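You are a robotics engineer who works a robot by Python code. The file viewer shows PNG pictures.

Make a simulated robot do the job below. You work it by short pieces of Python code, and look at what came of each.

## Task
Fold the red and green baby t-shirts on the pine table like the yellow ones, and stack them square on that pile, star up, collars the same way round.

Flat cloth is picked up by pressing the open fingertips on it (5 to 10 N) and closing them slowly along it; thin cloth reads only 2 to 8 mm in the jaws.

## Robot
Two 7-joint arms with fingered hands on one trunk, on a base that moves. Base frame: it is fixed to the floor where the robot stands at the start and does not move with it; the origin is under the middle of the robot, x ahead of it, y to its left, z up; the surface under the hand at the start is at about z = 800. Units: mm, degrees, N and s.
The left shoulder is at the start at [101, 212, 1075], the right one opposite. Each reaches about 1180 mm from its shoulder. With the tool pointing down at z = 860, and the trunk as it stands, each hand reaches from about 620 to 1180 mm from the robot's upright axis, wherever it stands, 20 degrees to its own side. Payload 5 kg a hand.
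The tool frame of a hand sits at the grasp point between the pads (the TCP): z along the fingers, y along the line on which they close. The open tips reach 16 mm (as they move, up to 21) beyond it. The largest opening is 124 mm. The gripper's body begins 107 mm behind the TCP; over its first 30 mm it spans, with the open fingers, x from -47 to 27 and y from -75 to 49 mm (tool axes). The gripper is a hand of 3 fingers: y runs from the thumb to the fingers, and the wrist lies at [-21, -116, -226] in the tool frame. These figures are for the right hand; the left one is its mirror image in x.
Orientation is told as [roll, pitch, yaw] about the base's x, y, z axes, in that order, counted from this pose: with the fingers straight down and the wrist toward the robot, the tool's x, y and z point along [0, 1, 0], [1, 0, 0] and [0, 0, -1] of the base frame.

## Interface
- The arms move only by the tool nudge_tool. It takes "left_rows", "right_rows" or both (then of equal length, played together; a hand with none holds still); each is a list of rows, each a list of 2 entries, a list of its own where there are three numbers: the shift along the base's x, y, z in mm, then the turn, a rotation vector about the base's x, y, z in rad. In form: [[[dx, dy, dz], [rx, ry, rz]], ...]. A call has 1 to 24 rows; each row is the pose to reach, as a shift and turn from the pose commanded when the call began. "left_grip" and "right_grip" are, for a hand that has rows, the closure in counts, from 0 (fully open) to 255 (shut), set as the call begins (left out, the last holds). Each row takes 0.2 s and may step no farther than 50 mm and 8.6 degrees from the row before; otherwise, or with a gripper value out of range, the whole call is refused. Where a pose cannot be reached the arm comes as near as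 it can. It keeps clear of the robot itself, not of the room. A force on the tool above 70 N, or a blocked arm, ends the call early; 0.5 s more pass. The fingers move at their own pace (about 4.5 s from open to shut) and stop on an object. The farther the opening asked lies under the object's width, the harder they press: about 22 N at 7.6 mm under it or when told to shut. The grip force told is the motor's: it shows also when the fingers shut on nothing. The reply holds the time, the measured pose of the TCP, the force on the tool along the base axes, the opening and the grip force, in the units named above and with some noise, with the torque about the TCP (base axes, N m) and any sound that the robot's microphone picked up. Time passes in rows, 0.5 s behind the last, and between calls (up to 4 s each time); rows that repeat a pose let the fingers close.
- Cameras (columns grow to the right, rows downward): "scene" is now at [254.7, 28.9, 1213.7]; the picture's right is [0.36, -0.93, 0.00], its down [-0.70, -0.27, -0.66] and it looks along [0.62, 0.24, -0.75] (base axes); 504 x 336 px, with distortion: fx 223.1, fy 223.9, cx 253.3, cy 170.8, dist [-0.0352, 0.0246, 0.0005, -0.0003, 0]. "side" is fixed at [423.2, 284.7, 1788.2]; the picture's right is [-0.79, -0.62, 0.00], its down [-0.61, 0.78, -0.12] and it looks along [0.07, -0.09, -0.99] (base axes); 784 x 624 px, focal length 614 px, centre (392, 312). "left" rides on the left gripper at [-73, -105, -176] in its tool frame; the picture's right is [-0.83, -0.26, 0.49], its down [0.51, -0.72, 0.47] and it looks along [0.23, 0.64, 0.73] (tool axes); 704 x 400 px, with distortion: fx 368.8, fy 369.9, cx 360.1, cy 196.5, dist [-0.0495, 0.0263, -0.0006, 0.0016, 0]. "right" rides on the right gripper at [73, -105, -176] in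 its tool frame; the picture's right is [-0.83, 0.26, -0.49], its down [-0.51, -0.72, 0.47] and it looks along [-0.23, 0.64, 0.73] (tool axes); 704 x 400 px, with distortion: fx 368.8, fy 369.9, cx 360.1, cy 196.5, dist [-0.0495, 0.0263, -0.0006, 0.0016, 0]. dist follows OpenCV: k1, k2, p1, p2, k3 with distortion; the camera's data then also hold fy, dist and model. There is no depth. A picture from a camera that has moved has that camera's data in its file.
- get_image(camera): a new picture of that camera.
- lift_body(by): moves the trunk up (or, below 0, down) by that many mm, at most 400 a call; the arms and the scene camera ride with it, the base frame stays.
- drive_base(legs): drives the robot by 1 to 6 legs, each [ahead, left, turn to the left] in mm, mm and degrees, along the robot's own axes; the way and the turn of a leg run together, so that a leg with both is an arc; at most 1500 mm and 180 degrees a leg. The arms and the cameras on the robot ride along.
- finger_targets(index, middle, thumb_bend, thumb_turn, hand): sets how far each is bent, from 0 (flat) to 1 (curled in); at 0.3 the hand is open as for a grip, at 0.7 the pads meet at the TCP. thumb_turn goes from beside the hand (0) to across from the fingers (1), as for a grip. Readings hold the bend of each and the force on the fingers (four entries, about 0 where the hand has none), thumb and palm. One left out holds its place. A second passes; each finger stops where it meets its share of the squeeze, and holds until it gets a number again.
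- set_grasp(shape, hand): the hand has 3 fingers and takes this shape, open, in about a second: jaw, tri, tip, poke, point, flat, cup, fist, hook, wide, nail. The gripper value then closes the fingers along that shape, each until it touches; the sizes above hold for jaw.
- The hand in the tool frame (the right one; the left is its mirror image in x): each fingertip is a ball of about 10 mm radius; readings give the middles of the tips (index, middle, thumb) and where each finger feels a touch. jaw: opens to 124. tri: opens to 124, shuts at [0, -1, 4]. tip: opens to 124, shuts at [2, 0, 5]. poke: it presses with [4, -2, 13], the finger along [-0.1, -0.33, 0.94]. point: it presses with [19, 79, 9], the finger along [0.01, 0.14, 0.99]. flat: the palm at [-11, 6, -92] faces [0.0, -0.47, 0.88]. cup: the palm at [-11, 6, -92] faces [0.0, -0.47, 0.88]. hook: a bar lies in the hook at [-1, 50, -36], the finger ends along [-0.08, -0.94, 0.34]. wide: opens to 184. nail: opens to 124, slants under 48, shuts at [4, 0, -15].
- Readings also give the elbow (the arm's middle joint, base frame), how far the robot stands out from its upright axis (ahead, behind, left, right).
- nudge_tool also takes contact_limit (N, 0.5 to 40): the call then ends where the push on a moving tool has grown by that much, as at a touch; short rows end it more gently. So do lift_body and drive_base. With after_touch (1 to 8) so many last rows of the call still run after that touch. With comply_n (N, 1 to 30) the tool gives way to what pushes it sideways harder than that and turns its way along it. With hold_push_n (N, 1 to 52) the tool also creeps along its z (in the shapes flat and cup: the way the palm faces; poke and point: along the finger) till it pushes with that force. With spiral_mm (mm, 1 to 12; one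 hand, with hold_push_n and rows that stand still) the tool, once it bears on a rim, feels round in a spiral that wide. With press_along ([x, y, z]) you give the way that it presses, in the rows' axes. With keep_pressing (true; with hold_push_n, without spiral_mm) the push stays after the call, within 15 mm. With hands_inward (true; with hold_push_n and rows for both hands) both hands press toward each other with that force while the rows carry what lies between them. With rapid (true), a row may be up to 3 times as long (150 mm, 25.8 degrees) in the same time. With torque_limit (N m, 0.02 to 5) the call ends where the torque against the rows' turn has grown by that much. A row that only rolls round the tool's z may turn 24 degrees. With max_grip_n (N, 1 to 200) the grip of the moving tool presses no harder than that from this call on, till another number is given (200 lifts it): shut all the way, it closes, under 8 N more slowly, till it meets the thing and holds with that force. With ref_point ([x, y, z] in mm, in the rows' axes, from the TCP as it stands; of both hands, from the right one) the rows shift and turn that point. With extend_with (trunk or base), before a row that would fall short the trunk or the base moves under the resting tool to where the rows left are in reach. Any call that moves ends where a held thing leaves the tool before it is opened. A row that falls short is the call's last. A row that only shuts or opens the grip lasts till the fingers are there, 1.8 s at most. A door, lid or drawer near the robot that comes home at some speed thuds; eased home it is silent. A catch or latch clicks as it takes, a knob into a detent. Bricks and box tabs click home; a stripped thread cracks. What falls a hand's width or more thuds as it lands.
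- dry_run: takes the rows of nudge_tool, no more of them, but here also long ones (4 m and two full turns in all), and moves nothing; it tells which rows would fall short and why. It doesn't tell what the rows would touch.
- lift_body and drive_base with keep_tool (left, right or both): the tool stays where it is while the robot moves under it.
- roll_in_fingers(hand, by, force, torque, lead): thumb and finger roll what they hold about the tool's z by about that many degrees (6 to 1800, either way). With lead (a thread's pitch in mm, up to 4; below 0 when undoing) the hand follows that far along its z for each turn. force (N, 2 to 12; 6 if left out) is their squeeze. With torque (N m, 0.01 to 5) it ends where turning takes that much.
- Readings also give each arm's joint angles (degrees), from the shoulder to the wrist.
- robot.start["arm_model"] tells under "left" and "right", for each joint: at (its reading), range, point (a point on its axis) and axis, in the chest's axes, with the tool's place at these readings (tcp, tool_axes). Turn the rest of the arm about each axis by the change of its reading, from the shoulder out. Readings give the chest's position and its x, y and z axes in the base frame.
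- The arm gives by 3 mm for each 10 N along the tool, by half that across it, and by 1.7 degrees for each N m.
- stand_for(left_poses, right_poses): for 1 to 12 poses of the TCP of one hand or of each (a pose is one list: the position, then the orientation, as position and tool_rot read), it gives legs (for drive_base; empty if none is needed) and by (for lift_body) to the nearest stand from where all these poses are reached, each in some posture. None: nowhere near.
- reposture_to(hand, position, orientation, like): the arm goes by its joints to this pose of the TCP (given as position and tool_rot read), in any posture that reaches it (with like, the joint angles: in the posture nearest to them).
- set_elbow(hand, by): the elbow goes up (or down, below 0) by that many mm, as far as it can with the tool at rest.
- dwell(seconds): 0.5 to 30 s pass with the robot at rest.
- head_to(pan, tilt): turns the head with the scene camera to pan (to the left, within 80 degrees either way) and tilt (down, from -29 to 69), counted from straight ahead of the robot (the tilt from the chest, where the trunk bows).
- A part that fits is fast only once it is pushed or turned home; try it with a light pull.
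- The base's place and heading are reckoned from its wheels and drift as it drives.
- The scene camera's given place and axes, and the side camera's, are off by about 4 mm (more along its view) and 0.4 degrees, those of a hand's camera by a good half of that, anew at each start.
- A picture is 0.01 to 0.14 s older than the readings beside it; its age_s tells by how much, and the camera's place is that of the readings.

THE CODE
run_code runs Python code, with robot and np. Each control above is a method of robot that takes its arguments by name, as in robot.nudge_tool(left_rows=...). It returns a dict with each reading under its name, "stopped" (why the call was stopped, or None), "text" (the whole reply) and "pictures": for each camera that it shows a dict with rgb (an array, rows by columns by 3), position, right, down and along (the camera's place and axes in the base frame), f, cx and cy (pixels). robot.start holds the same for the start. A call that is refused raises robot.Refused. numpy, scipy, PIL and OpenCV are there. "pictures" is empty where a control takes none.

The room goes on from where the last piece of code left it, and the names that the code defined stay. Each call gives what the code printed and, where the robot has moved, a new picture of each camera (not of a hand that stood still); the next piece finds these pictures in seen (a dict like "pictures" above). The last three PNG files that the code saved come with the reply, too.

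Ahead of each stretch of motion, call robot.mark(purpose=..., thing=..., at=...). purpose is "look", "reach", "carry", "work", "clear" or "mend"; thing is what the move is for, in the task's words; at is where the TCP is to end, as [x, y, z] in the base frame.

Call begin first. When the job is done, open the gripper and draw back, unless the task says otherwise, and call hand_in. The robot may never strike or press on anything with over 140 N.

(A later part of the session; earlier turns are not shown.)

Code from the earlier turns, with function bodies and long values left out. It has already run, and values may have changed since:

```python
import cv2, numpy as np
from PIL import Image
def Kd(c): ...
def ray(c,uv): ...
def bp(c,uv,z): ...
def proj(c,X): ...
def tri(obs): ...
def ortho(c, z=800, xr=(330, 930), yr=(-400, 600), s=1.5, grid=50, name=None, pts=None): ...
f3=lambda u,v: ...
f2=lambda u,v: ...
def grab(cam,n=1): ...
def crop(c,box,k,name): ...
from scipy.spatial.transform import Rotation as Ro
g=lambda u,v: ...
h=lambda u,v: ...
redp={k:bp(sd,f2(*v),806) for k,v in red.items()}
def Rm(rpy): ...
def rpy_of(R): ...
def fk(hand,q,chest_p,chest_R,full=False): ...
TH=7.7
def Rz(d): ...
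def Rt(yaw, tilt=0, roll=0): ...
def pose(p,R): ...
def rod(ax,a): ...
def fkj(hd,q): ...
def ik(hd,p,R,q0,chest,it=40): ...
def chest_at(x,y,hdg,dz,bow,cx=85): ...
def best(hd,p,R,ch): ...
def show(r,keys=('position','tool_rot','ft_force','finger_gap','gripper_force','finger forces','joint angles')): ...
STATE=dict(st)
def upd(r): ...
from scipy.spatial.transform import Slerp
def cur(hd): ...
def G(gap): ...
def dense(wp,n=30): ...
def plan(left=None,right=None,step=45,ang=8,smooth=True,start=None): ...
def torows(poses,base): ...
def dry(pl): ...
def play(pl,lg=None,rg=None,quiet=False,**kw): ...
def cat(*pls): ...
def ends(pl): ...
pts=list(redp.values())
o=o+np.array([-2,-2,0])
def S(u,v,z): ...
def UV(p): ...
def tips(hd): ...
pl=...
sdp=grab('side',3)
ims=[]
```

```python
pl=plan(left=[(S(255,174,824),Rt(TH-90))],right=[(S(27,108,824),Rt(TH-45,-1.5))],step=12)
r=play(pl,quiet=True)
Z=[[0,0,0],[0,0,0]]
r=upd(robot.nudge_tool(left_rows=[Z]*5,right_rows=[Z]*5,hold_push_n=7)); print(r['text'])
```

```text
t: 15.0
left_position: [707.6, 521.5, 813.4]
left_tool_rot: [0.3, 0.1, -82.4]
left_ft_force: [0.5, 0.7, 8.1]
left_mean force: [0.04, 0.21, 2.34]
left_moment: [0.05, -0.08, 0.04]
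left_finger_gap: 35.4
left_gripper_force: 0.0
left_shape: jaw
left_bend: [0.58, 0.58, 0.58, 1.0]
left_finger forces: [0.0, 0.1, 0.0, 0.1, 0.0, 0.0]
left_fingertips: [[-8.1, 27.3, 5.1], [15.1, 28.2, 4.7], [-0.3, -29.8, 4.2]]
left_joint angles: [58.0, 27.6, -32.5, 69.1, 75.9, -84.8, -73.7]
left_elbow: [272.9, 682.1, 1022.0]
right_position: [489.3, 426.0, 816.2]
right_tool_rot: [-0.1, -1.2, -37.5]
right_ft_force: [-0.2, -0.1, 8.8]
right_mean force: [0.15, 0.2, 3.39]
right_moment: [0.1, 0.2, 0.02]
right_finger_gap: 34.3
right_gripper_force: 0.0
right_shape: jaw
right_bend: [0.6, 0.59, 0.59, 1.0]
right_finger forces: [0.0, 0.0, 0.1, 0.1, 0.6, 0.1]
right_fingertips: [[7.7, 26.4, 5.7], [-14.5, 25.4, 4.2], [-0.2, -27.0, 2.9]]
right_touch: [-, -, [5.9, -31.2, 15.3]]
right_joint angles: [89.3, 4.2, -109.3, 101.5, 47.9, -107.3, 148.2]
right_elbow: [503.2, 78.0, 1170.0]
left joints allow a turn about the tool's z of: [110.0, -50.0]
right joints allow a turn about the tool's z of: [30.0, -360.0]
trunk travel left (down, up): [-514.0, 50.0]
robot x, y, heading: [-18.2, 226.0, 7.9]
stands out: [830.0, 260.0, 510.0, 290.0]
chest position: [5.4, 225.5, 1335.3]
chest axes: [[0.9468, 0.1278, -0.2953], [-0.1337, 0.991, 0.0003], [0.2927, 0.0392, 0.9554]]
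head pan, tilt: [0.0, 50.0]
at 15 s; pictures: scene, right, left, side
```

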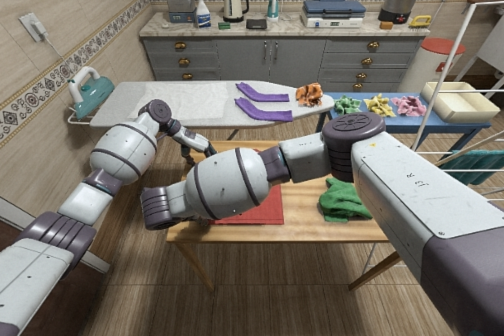

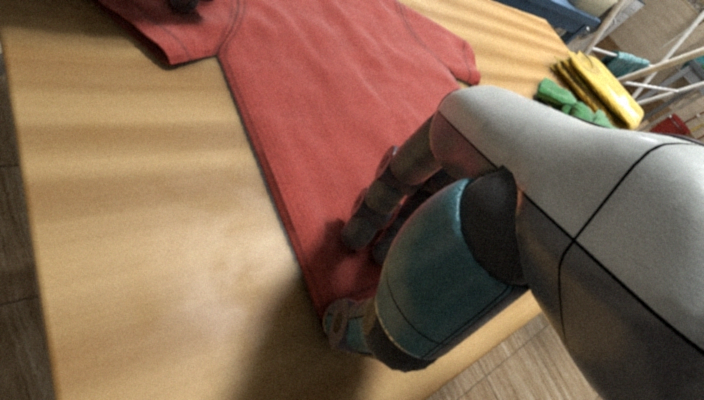

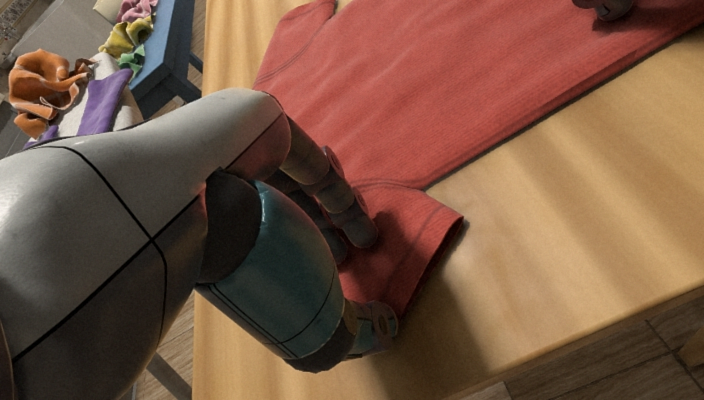

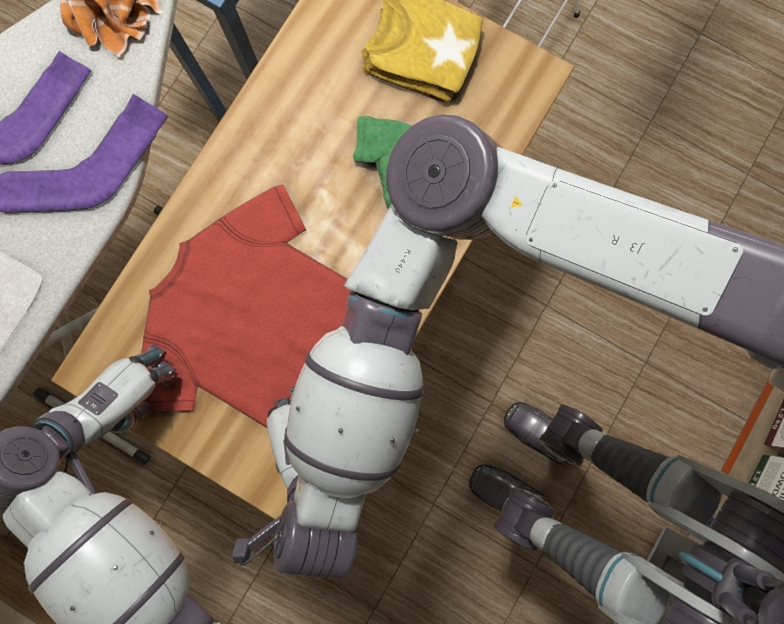

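```python
def pinch(hands,shift=14,force=7,n=6,extra=4,**kw):
    a={}
    for hd in hands:
        p,R=cur(hd); d=R[:,1].copy(); d[2]=0; d/=np.linalg.norm(d)
        sh=shift[hd] if isinstance(shift,dict) else shift
        a[hd+'_rows']=[[(d*sh*min(1,(i+1)/n)).round(2).tolist(),[0,0,0]] for i in range(n+extra)]
        a[hd+'_grip']=255
    r=upd(robot.nudge_tool(**a,hold_push_n=force,**kw)); show(r); return r
def zoomhands(name='a.png',gain=(1.6,1.2),pics=None):
    pics=pics or {hd:grab(hd) for hd in ('left','right')}
    ims=[]
    for hd,gn in zip(('left','right'),gain):
        im=cv2.resize(pics[hd]['rgb'][130:400,220:500],None,fx=2.8,fy=2.8,interpolation=cv2.INTER_CUBIC)
        ims.append(np.clip(255*(im/255.*gn)**0.8,0,255).astype(np.uint8))
    Image.fromarray(np.hstack(ims)).save(name)
robot.mark(purpose='work',thing='red t-shirt, pinch left side',at=S(255,160,814).tolist())
r=pinch(['left','right'])
for hd in ('left','right'): print(STATE[hd+'_fingertips'],UV(cur(hd)[0]).round(0))
zoomhands()
```

```text
t 17.6 stopped None
  left position=[709.5, 508.2, 813.4] tool_rot=[0.2, 0.2, -82.4] ft_force=[-2.2, 0.4, 6.4] finger_gap=0.0 gripper_force=22.3 finger forces=[0.1, 0.0, 0.0, 0.0, 0.1, 0.0] joint angles=[58.1, 26.9, -32.9, 69.6, 75.3, -84.6, -72.6]
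  right position=[501.5, 417.6, 816.6] tool_rot=[-0.1, -1.4, -37.5] ft_force=[0.7, 0.8, 3.6] finger_gap=0.0 gripper_force=22.3 finger forces=[0.0, 0.0, 0.0, 0.1, 0.0, 0.0] joint angles=[89.7, 5.5, -109.2, 101.5, 47.5, -106.8, 147.2]
[[-6.6, 4.3, 5.9], [14.9, 1.8, 2.5], [1.1, -10.4, 4.3]] [254. 160.]
[[11.4, 0.4, 4.4], [-14.8, 3.9, 3.7], [-1.7, -14.1, 4.0]] [36. 98.]
at 18 s; pictures: scene, right, left, side, a.png
```

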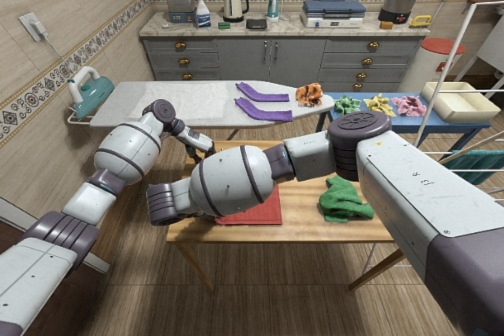

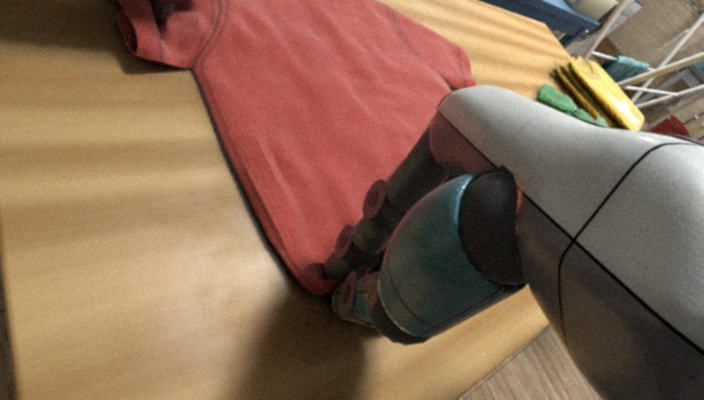

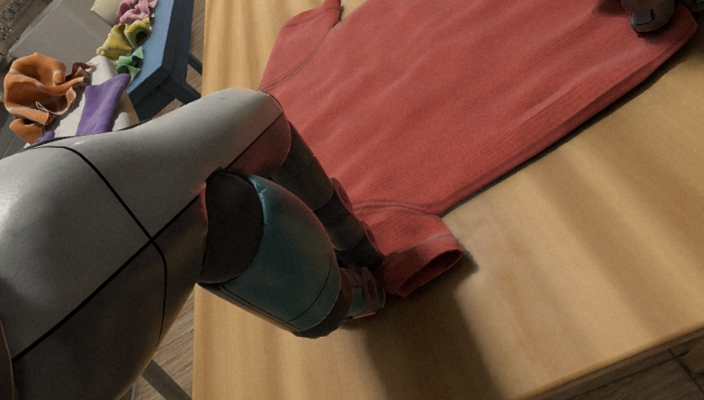

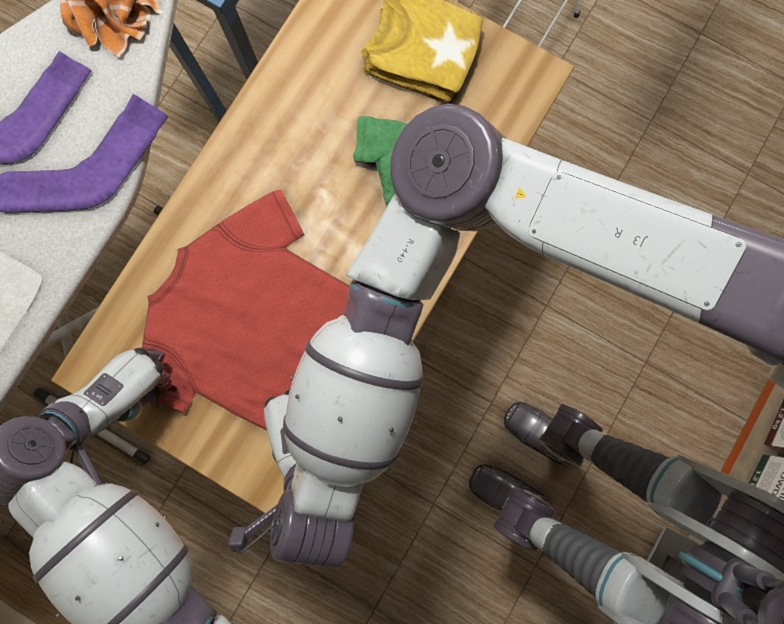

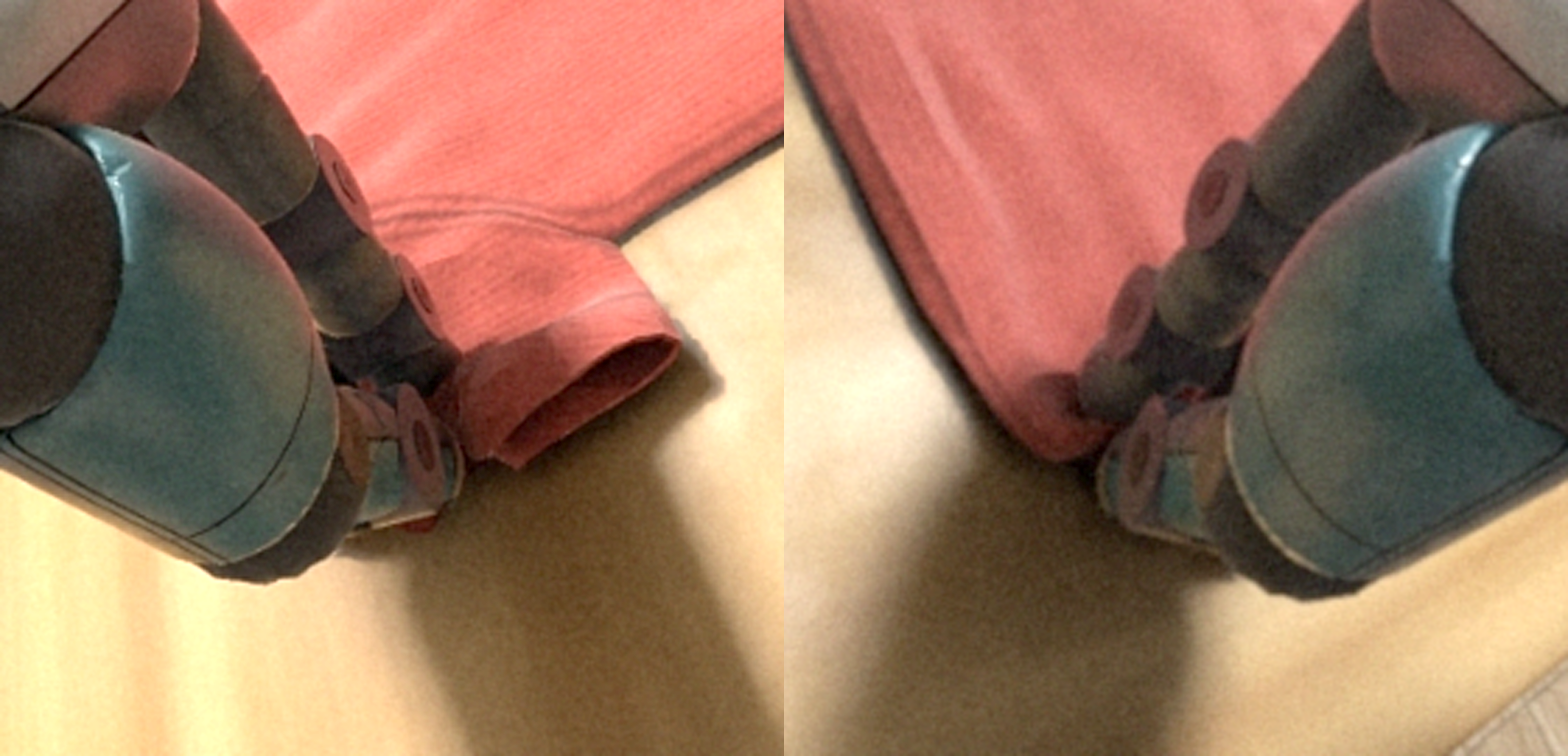

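```python
def orthoS(c,z=805,ur=(-70,420),vr=(-260,280),s=2,grid=50,name=None,pts=None,gain=1):
    H=int((ur[1]-ur[0])*s);W=int((vr[1]-vr[0])*s)
    U,V=np.meshgrid(ur[1]-np.arange(H)/s,vr[1]-np.arange(W)/s,indexing='ij')
    cs,sn=np.cos(np.radians(TH)),np.sin(np.radians(TH))
    X=np.stack([o[0]+U*cs-V*sn,o[1]+U*sn+V*cs,np.full_like(U,z)],-1)
    uv=np.nan_to_num(proj(c,X),nan=-100).astype(np.float32)
    im=np.ascontiguousarray(cv2.remap(c['rgb'],uv[...,0],uv[...,1],cv2.INTER_CUBIC))
    im=np.clip(im*float(gain),0,255).astype(np.uint8)
    if grid:
        ov=im.copy(); us=range(int(np.ceil(ur[0]/grid))*grid,int(ur[1]),grid); vs=range(int(np.ceil(vr[0]/grid))*grid,int(vr[1]),grid)
        for x in us: r=int(round((ur[1]-x)*s)); cv2.line(ov,(0,r),(W,r),(255,255,255),1)
        for y in vs: q=int(round((vr[1]-y)*s)); cv2.line(ov,(q,0),(q,H),(255,255,255),1)
        im=cv2.addWeighted(im,0.75,ov,0.25,0)
        for x in us: r=int(round((ur[1]-x)*s)); cv2.putText(im,str(x),(2,r-2),0,0.45,(0,255,255),1)
        for y in vs: q=int(round((vr[1]-y)*s)); cv2.putText(im,str(y),(q+2,12),0,0.45,(0,255,255),1)
    if pts is not None:
        for p in pts: cv2.circle(im,(int(round((vr[1]-p[1])*s)),int(round((ur[1]-p[0])*s))),4,(0,0,255),-1)
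    if name: Image.fromarray(im).save(name)
    return im
orthoS(seen['side'],name='b.png',pts=[UV(p) for p in redp.values()])
robot.mark(purpose='work',thing='red t-shirt, fold left side in',at=S(254,120,885).tolist())
pl=plan(left=[(S(254,155,840),Rt(TH-90)),(S(254,122,882),Rt(TH-90))],right=[(S(35,98,830),Rt(TH-45)),(S(33,92,848),Rt(TH-45))],step=14)
r=play(pl)
zoomhands()
```

```text
t 19.3 stopped None
  left position=[714.0, 470.1, 878.8] tool_rot=[-0.4, -0.3, -82.4] ft_force=[-0.4, 0.1, -0.3] finger_gap=0.0 gripper_force=22.1 finger forces=[0.0, 0.1, 0.0, 0.0, 0.0, 0.0] joint angles=[60.6, 26.0, -32.8, 75.2, 75.5, -88.0, -64.8]
  right position=[498.8, 410.3, 846.0] tool_rot=[-0.1, -0.3, -37.5] ft_force=[0.7, 0.0, -0.2] finger_gap=0.0 gripper_force=21.9 finger forces=[0.1, 0.0, 0.0, 0.0, 0.1, 0.0] joint angles=[90.9, 7.3, -106.8, 105.1, 49.1, -108.6, 146.8]
at 20 s; pictures: scene, right, left, side, b.png, a.png
```

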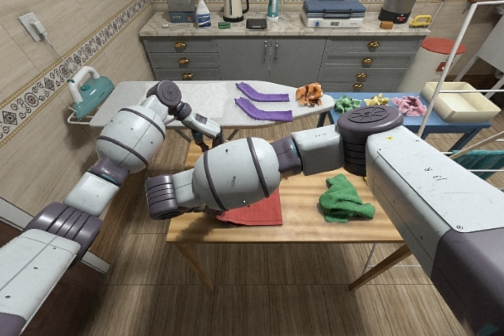

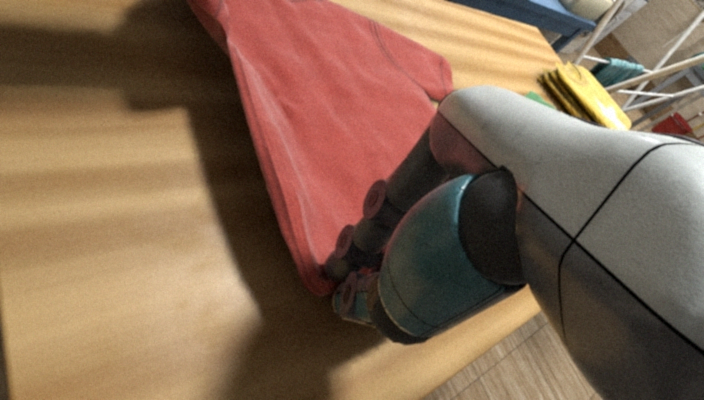

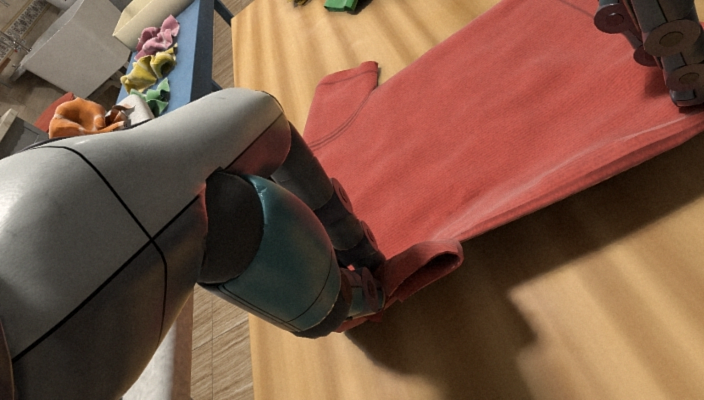

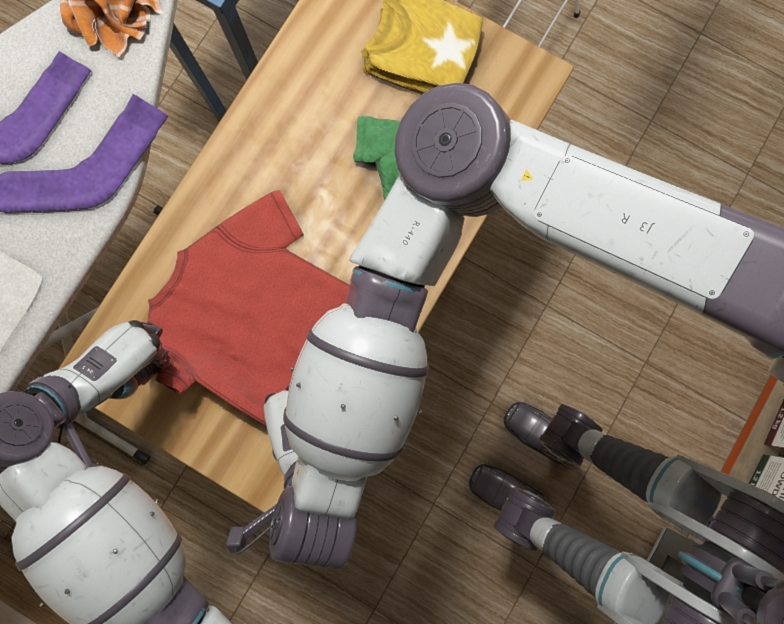

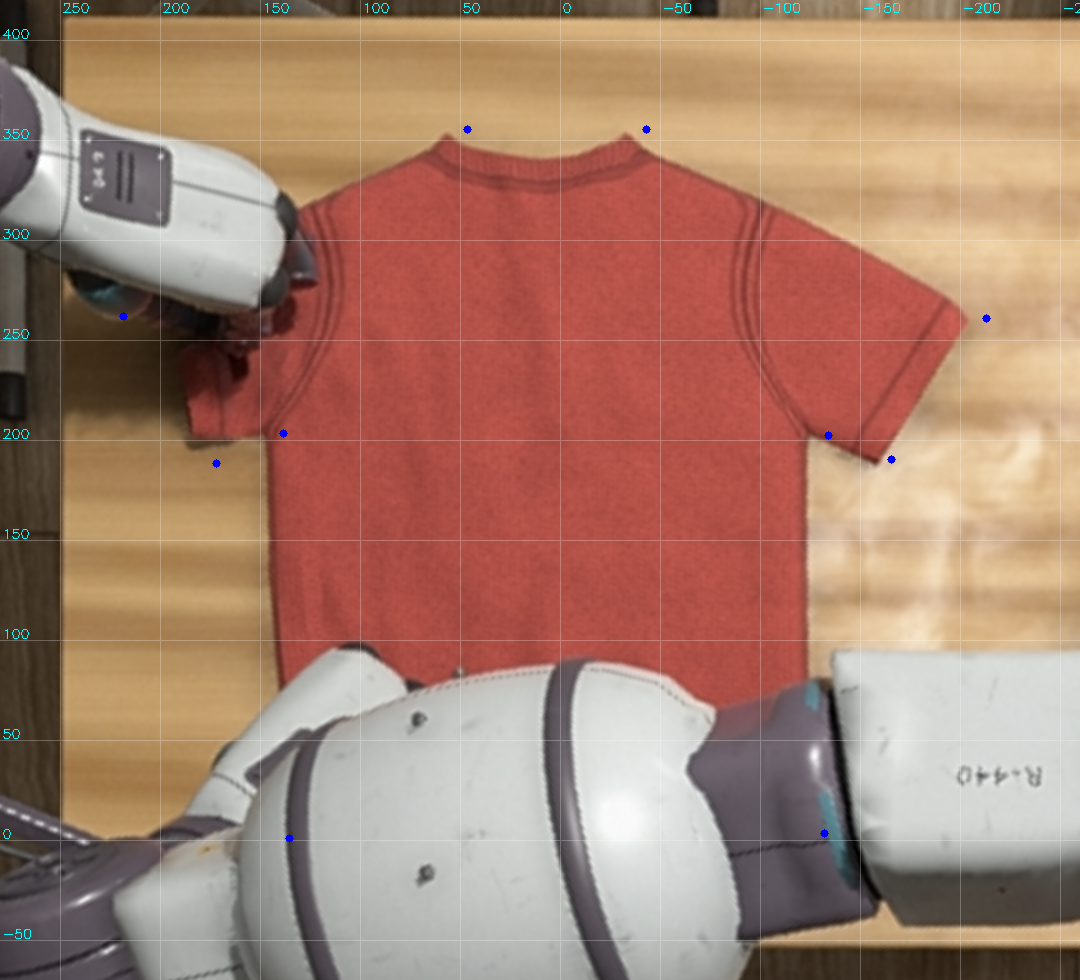

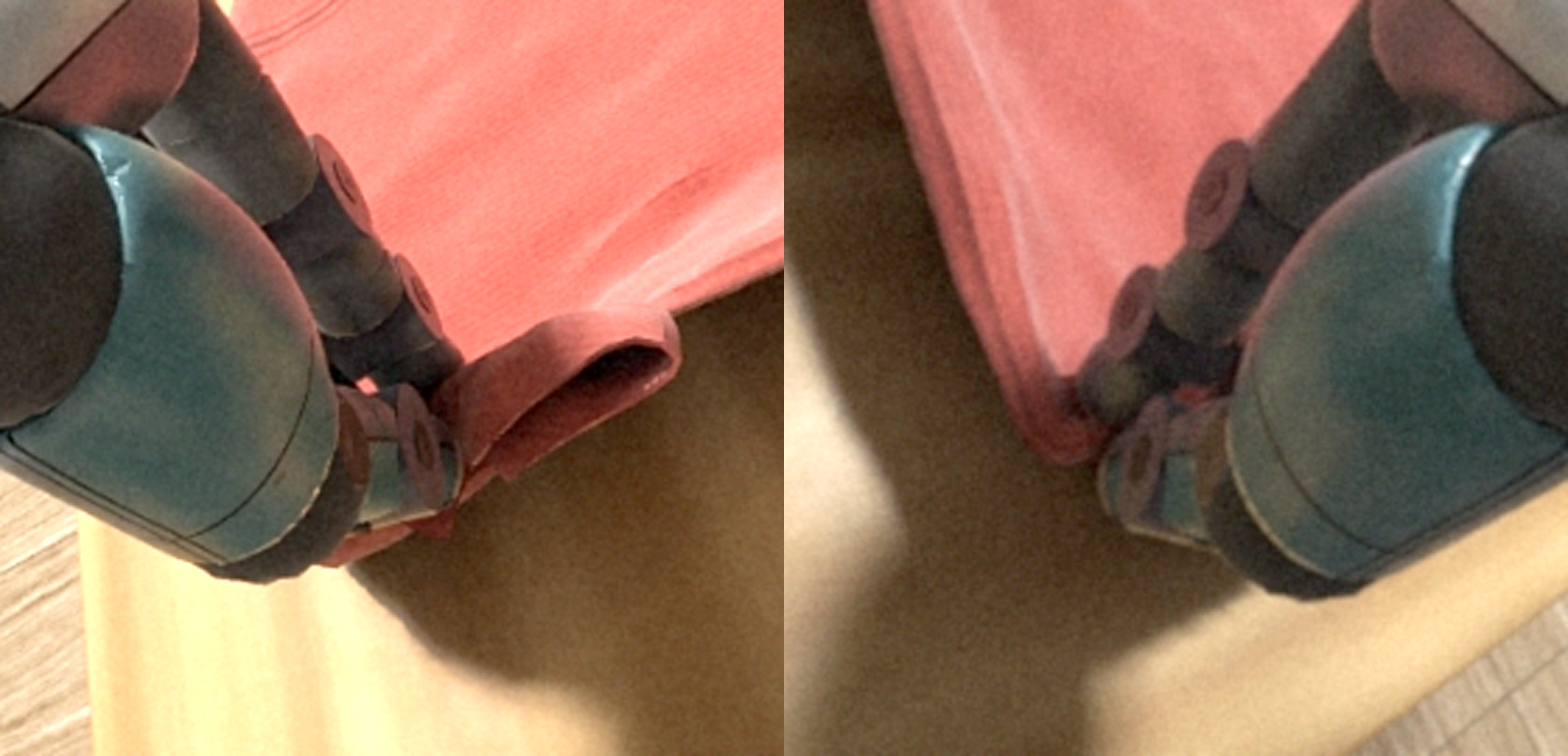

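```python
def Ru(deg):
    ax=np.array([np.cos(np.radians(TH)),np.sin(np.radians(TH)),0]); return Ro.from_rotvec(ax*np.radians(deg)).as_matrix()
def Rv(deg):
    ax=np.array([-np.sin(np.radians(TH)),np.cos(np.radians(TH)),0]); return Ro.from_rotvec(ax*np.radians(deg)).as_matrix()
RL=Rt(TH-90);RR=Rt(TH-45)
Lw=[(S(254,80,900),Ru(15)@RL),(S(254,30,880),Ru(35)@RL)]
Rw=[(S(32,75,856),Ru(20)@RR),(S(32,52,850),Ru(42)@RR)]
dry(plan(left=Lw+[(S(254,-8,835),Ru(50)@RL)],right=Rw+[(S(32,45,832),Ru(55)@RR)],step=16,ang=5))
pl=plan(left=Lw,right=Rw,step=16,ang=5)
robot.mark(purpose='work',thing='red t-shirt, fold left side in',at=S(254,-8,835).tolist())
r=play(pl)
orthoS(grab('side'),name='b.png')
```

```text
dry: every row is in reach
left fingertips at the last pose, as now bent (base frame): [[725.0, 341.0, 827.0], [746.0, 344.0, 832.0], [732.0, 351.0, 841.0]]
right fingertips at the last pose, as now bent (base frame): [[512.0, 373.0, 835.0], [497.0, 359.0, 818.0], [493.0, 371.0, 837.0]]
t 21.9 stopped None
  left position=[726.6, 379.0, 881.3] tool_rot=[0.1, 35.4, -81.9] ft_force=[-0.1, -0.1, -0.8] finger_gap=0.0 gripper_force=21.8 finger forces=[0.0, 0.1, 0.1, 0.0, 0.0, 0.0] joint angles=[72.4, 14.3, -54.2, 72.4, 50.6, -99.2, -46.1]
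  right position=[503.9, 371.5, 850.3] tool_rot=[32.9, 28.2, -28.5] ft_force=[0.8, 0.0, 0.1] finger_gap=0.0 gripper_force=22.0 finger forces=[0.0, 0.0, 0.0, 0.0, 0.0, 0.0] joint angles=[83.0, 35.0, -100.8, 121.6, 32.0, -69.1, 152.9]
at 22 s; pictures: scene, right, left, side, b.png
```

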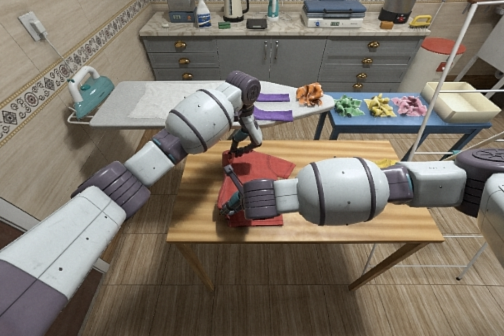

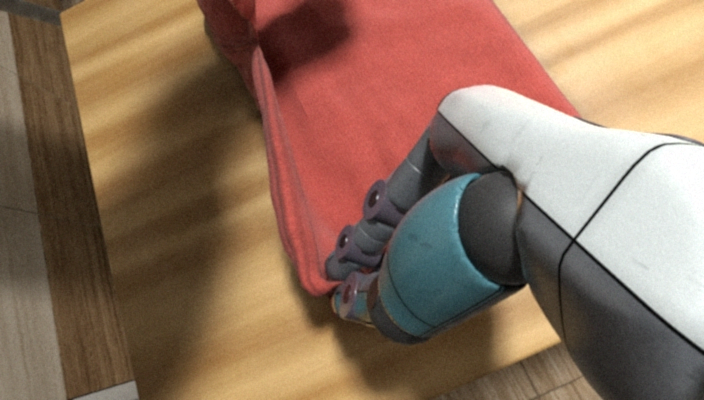

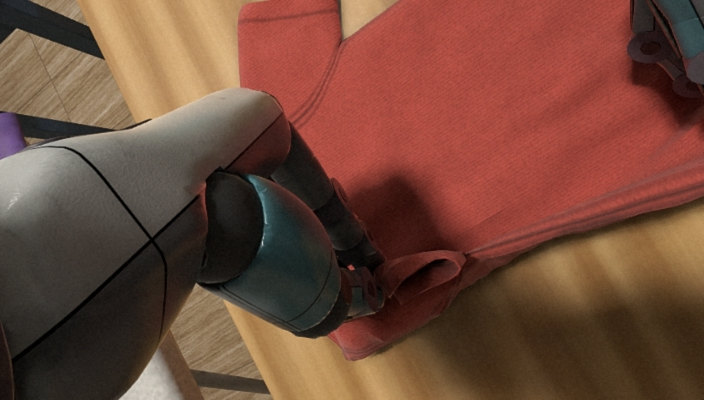

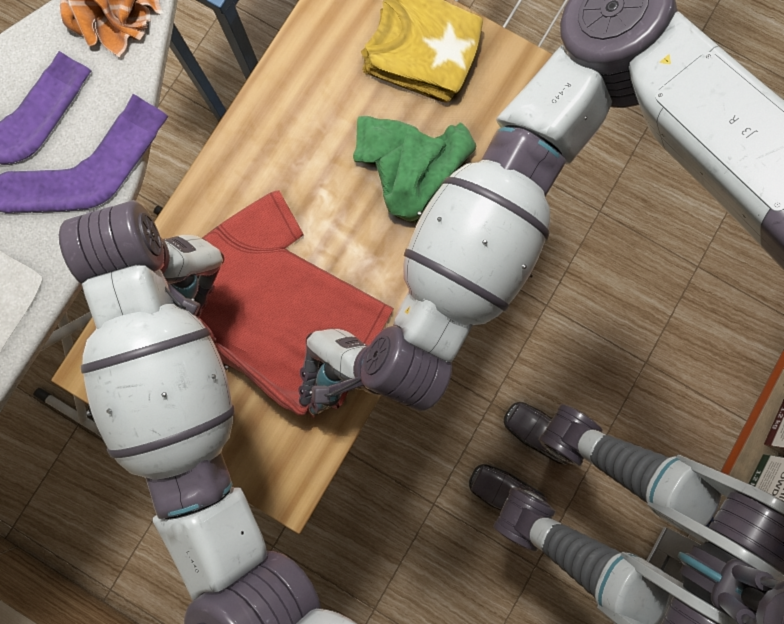

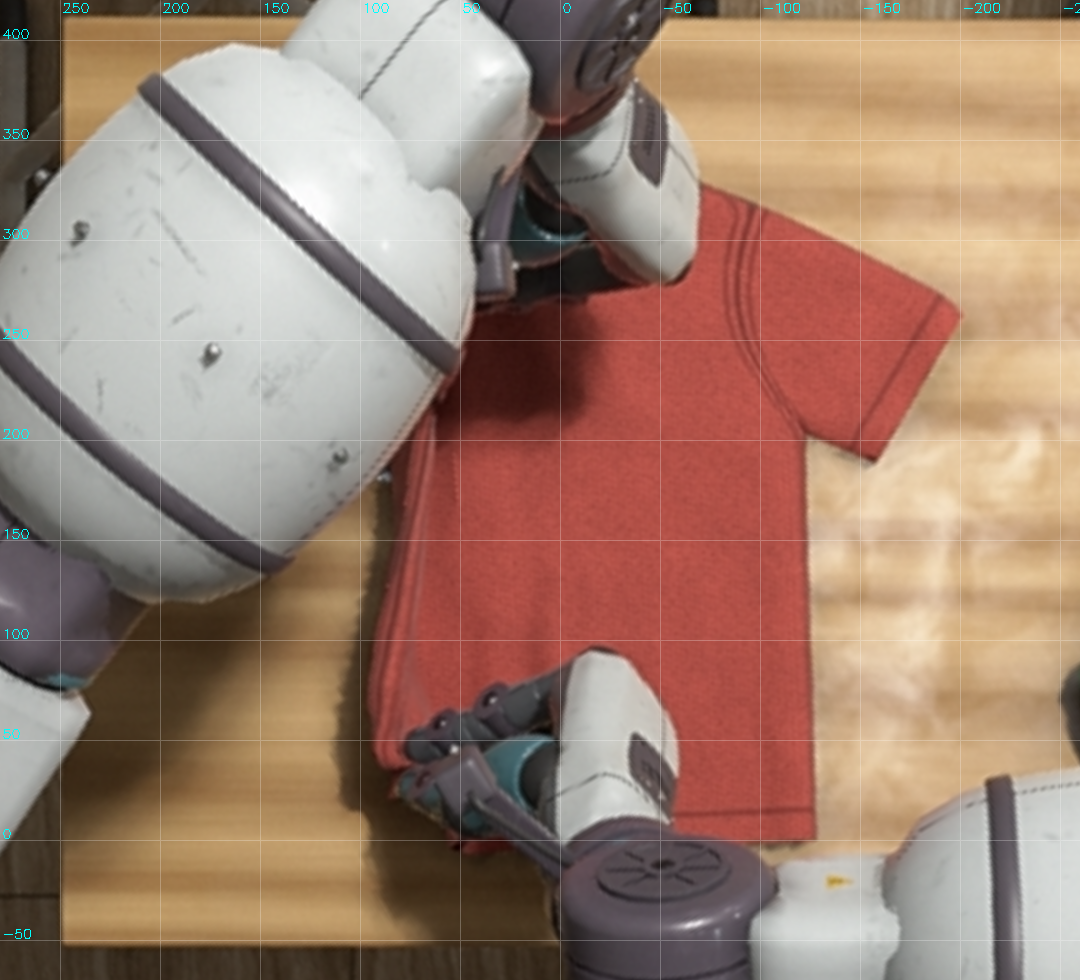

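```python
pl=plan(left=[(S(254,-12,840),Ru(50)@RL)],right=[(S(30,32,836),Ru(57)@RR)],step=12,ang=4)
r=play(pl)
orthoS(grab('side'),name='b.png'); zoomhands(gain=(1.5,1.1))
```

```text
t 24.1 stopped None
  left position=[732.0, 336.6, 838.8] tool_rot=[0.2, 49.6, -82.7] ft_force=[0.0, -0.3, -1.4] finger_gap=0.0 gripper_force=21.9 finger forces=[0.0, 0.1, 0.1, 0.0, 0.0, 0.1] joint angles=[76.5, 5.7, -67.1, 60.2, 45.6, -99.0, -42.8]
  right position=[504.7, 350.8, 835.1] tool_rot=[47.3, 36.5, -21.2] ft_force=[1.0, -0.1, -0.3] finger_gap=0.0 gripper_force=21.7 finger forces=[0.1, 0.0, 0.0, 0.1, 0.0, 0.1] joint angles=[73.3, 43.7, -95.4, 120.9, 25.8, -50.8, 152.5]
at 24 s; pictures: scene, right, left, side, b.png, a.png
```

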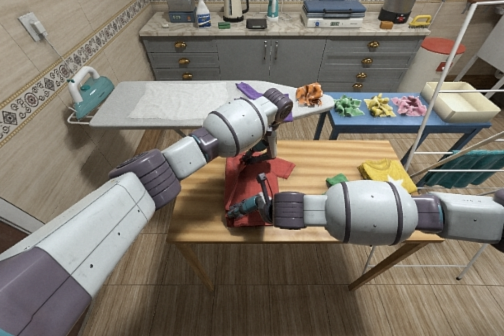

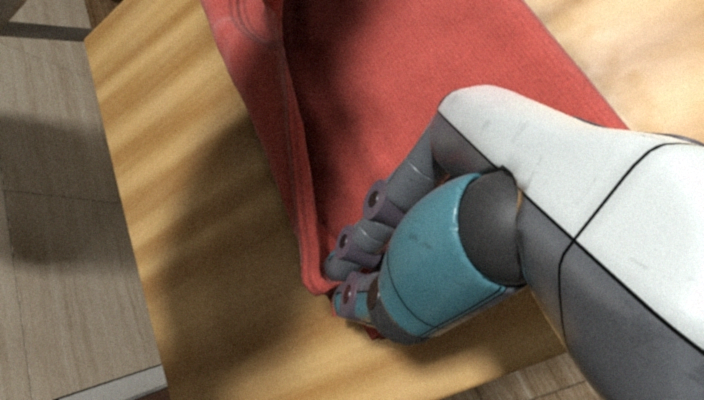

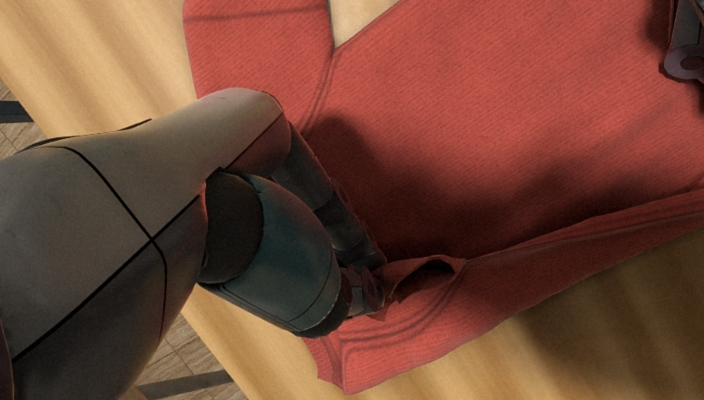

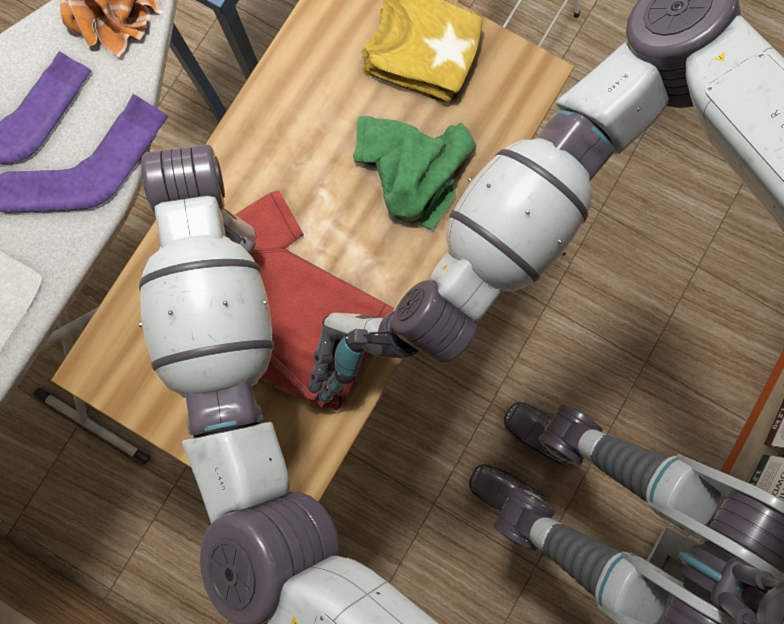

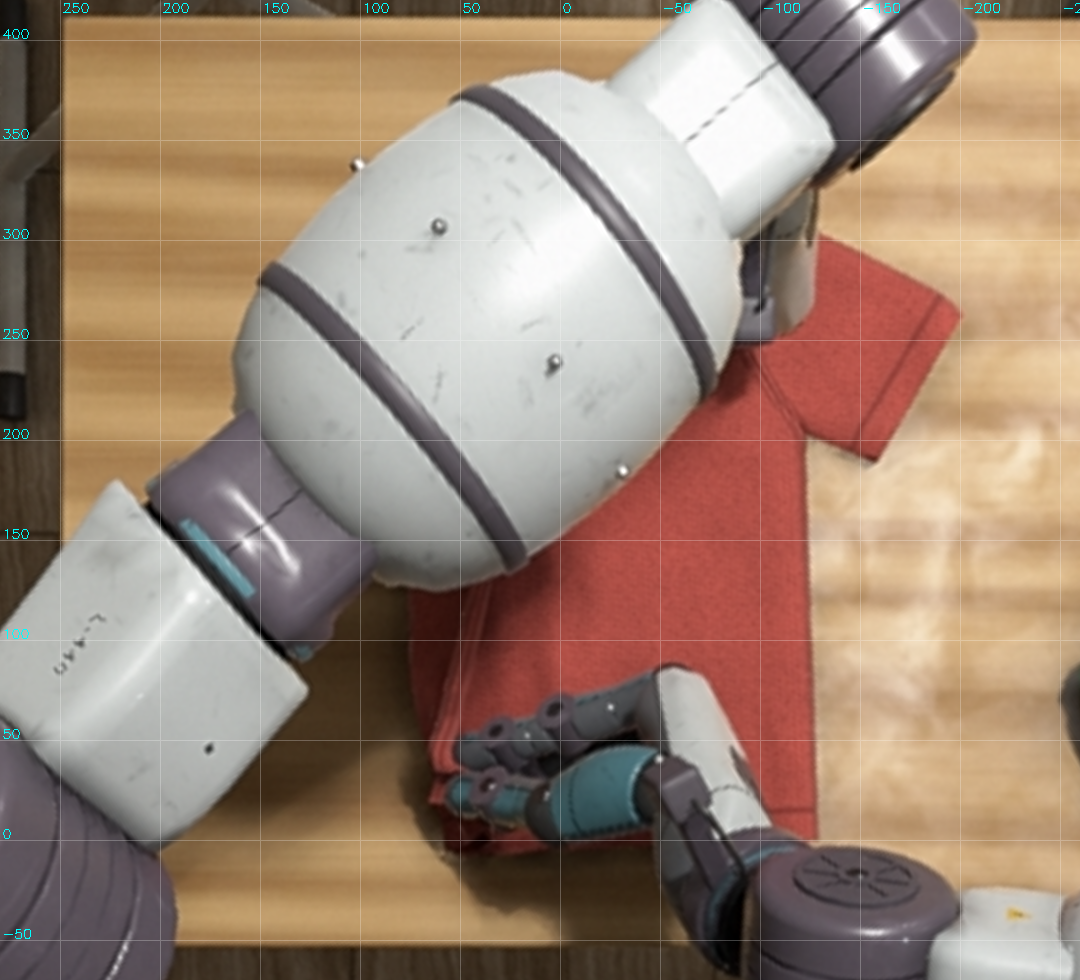

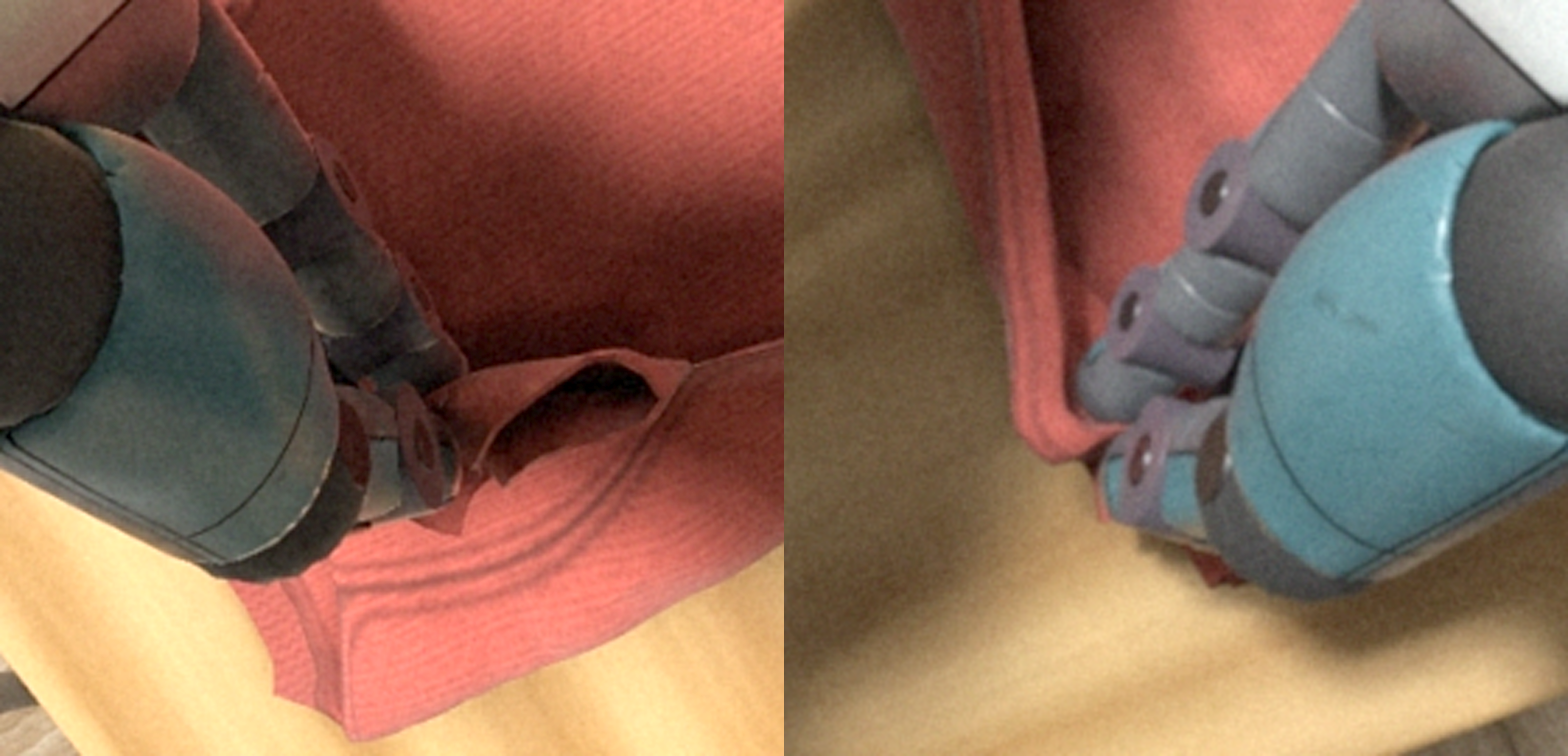

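```python
Image.fromarray(np.hstack([orthoS(seen['left'],812,vr=(-100,160),gain=1.5),orthoS(seen['right'],812,vr=(-100,160)),orthoS(grab('scene',3),812,vr=(-100,160))])).save('a.png')
```

```text
at 24 s; pictures: a.png
```

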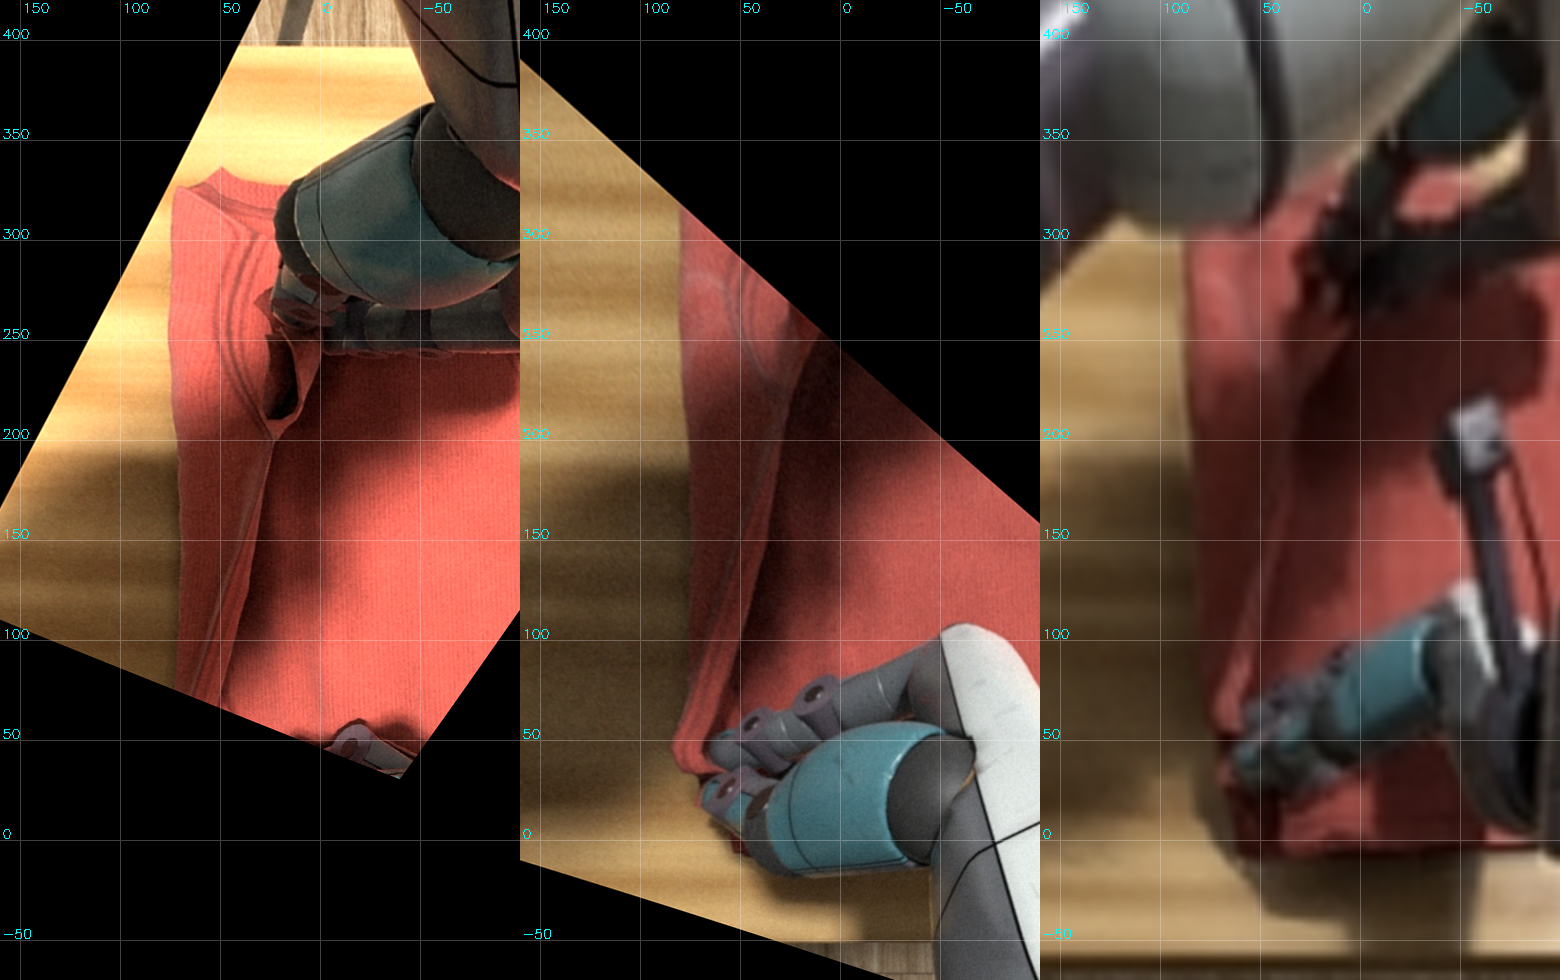

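```python
def hold(hands,n,dp=(0,0,0)):
    return {hd:[(cur(hd)[0]+np.array(dp)*(i+1)/n,cur(hd)[1]) for i in range(n)] for hd in hands}
p1=hold(['left','right'],5,(0,0,5))
p2=plan(left=[(S(254,-50,850),Ru(50)@RL),(S(254,-80,900),Ru(40)@RL)],right=[(S(30,0,846),Ru(57)@RR),(S(25,-50,890),Ru(48)@RR)],step=16,ang=5,start=ends(p1))
robot.mark(purpose='clear',thing='red t-shirt, left flap',at=S(254,-80,900).tolist())
r=play(cat(p1,p2),lg=G(28),rg=G(28))
Image.fromarray(np.hstack([orthoS(grab('left'),812,vr=(-100,160),gain=1.5),orthoS(grab('right'),812,vr=(-100,160)),orthoS(grab('side'),812,vr=(-100,160))])).save('a.png')
```

```text
t 27.8 stopped None
  left position=[740.7, 271.2, 900.3] tool_rot=[0.1, 40.0, -82.0] ft_force=[0.2, -0.1, -1.2] finger_gap=28.2 gripper_force=0.0 finger forces=[0.1, 0.0, 0.0, 0.0, 0.1, 0.0] joint angles=[78.1, 3.2, -61.0, 62.9, 49.6, -99.9, -40.7]
  right position=[510.0, 269.7, 890.5] tool_rot=[38.4, 31.6, -25.8] ft_force=[0.5, -0.2, -0.1] finger_gap=29.9 gripper_force=0.1 finger forces=[0.0, 0.0, 0.1, 0.0, 0.0, 0.1] joint angles=[81.8, 52.2, -97.0, 129.2, 34.6, -58.5, 145.9]
at 28 s; pictures: scene, right, left, side, a.png
```

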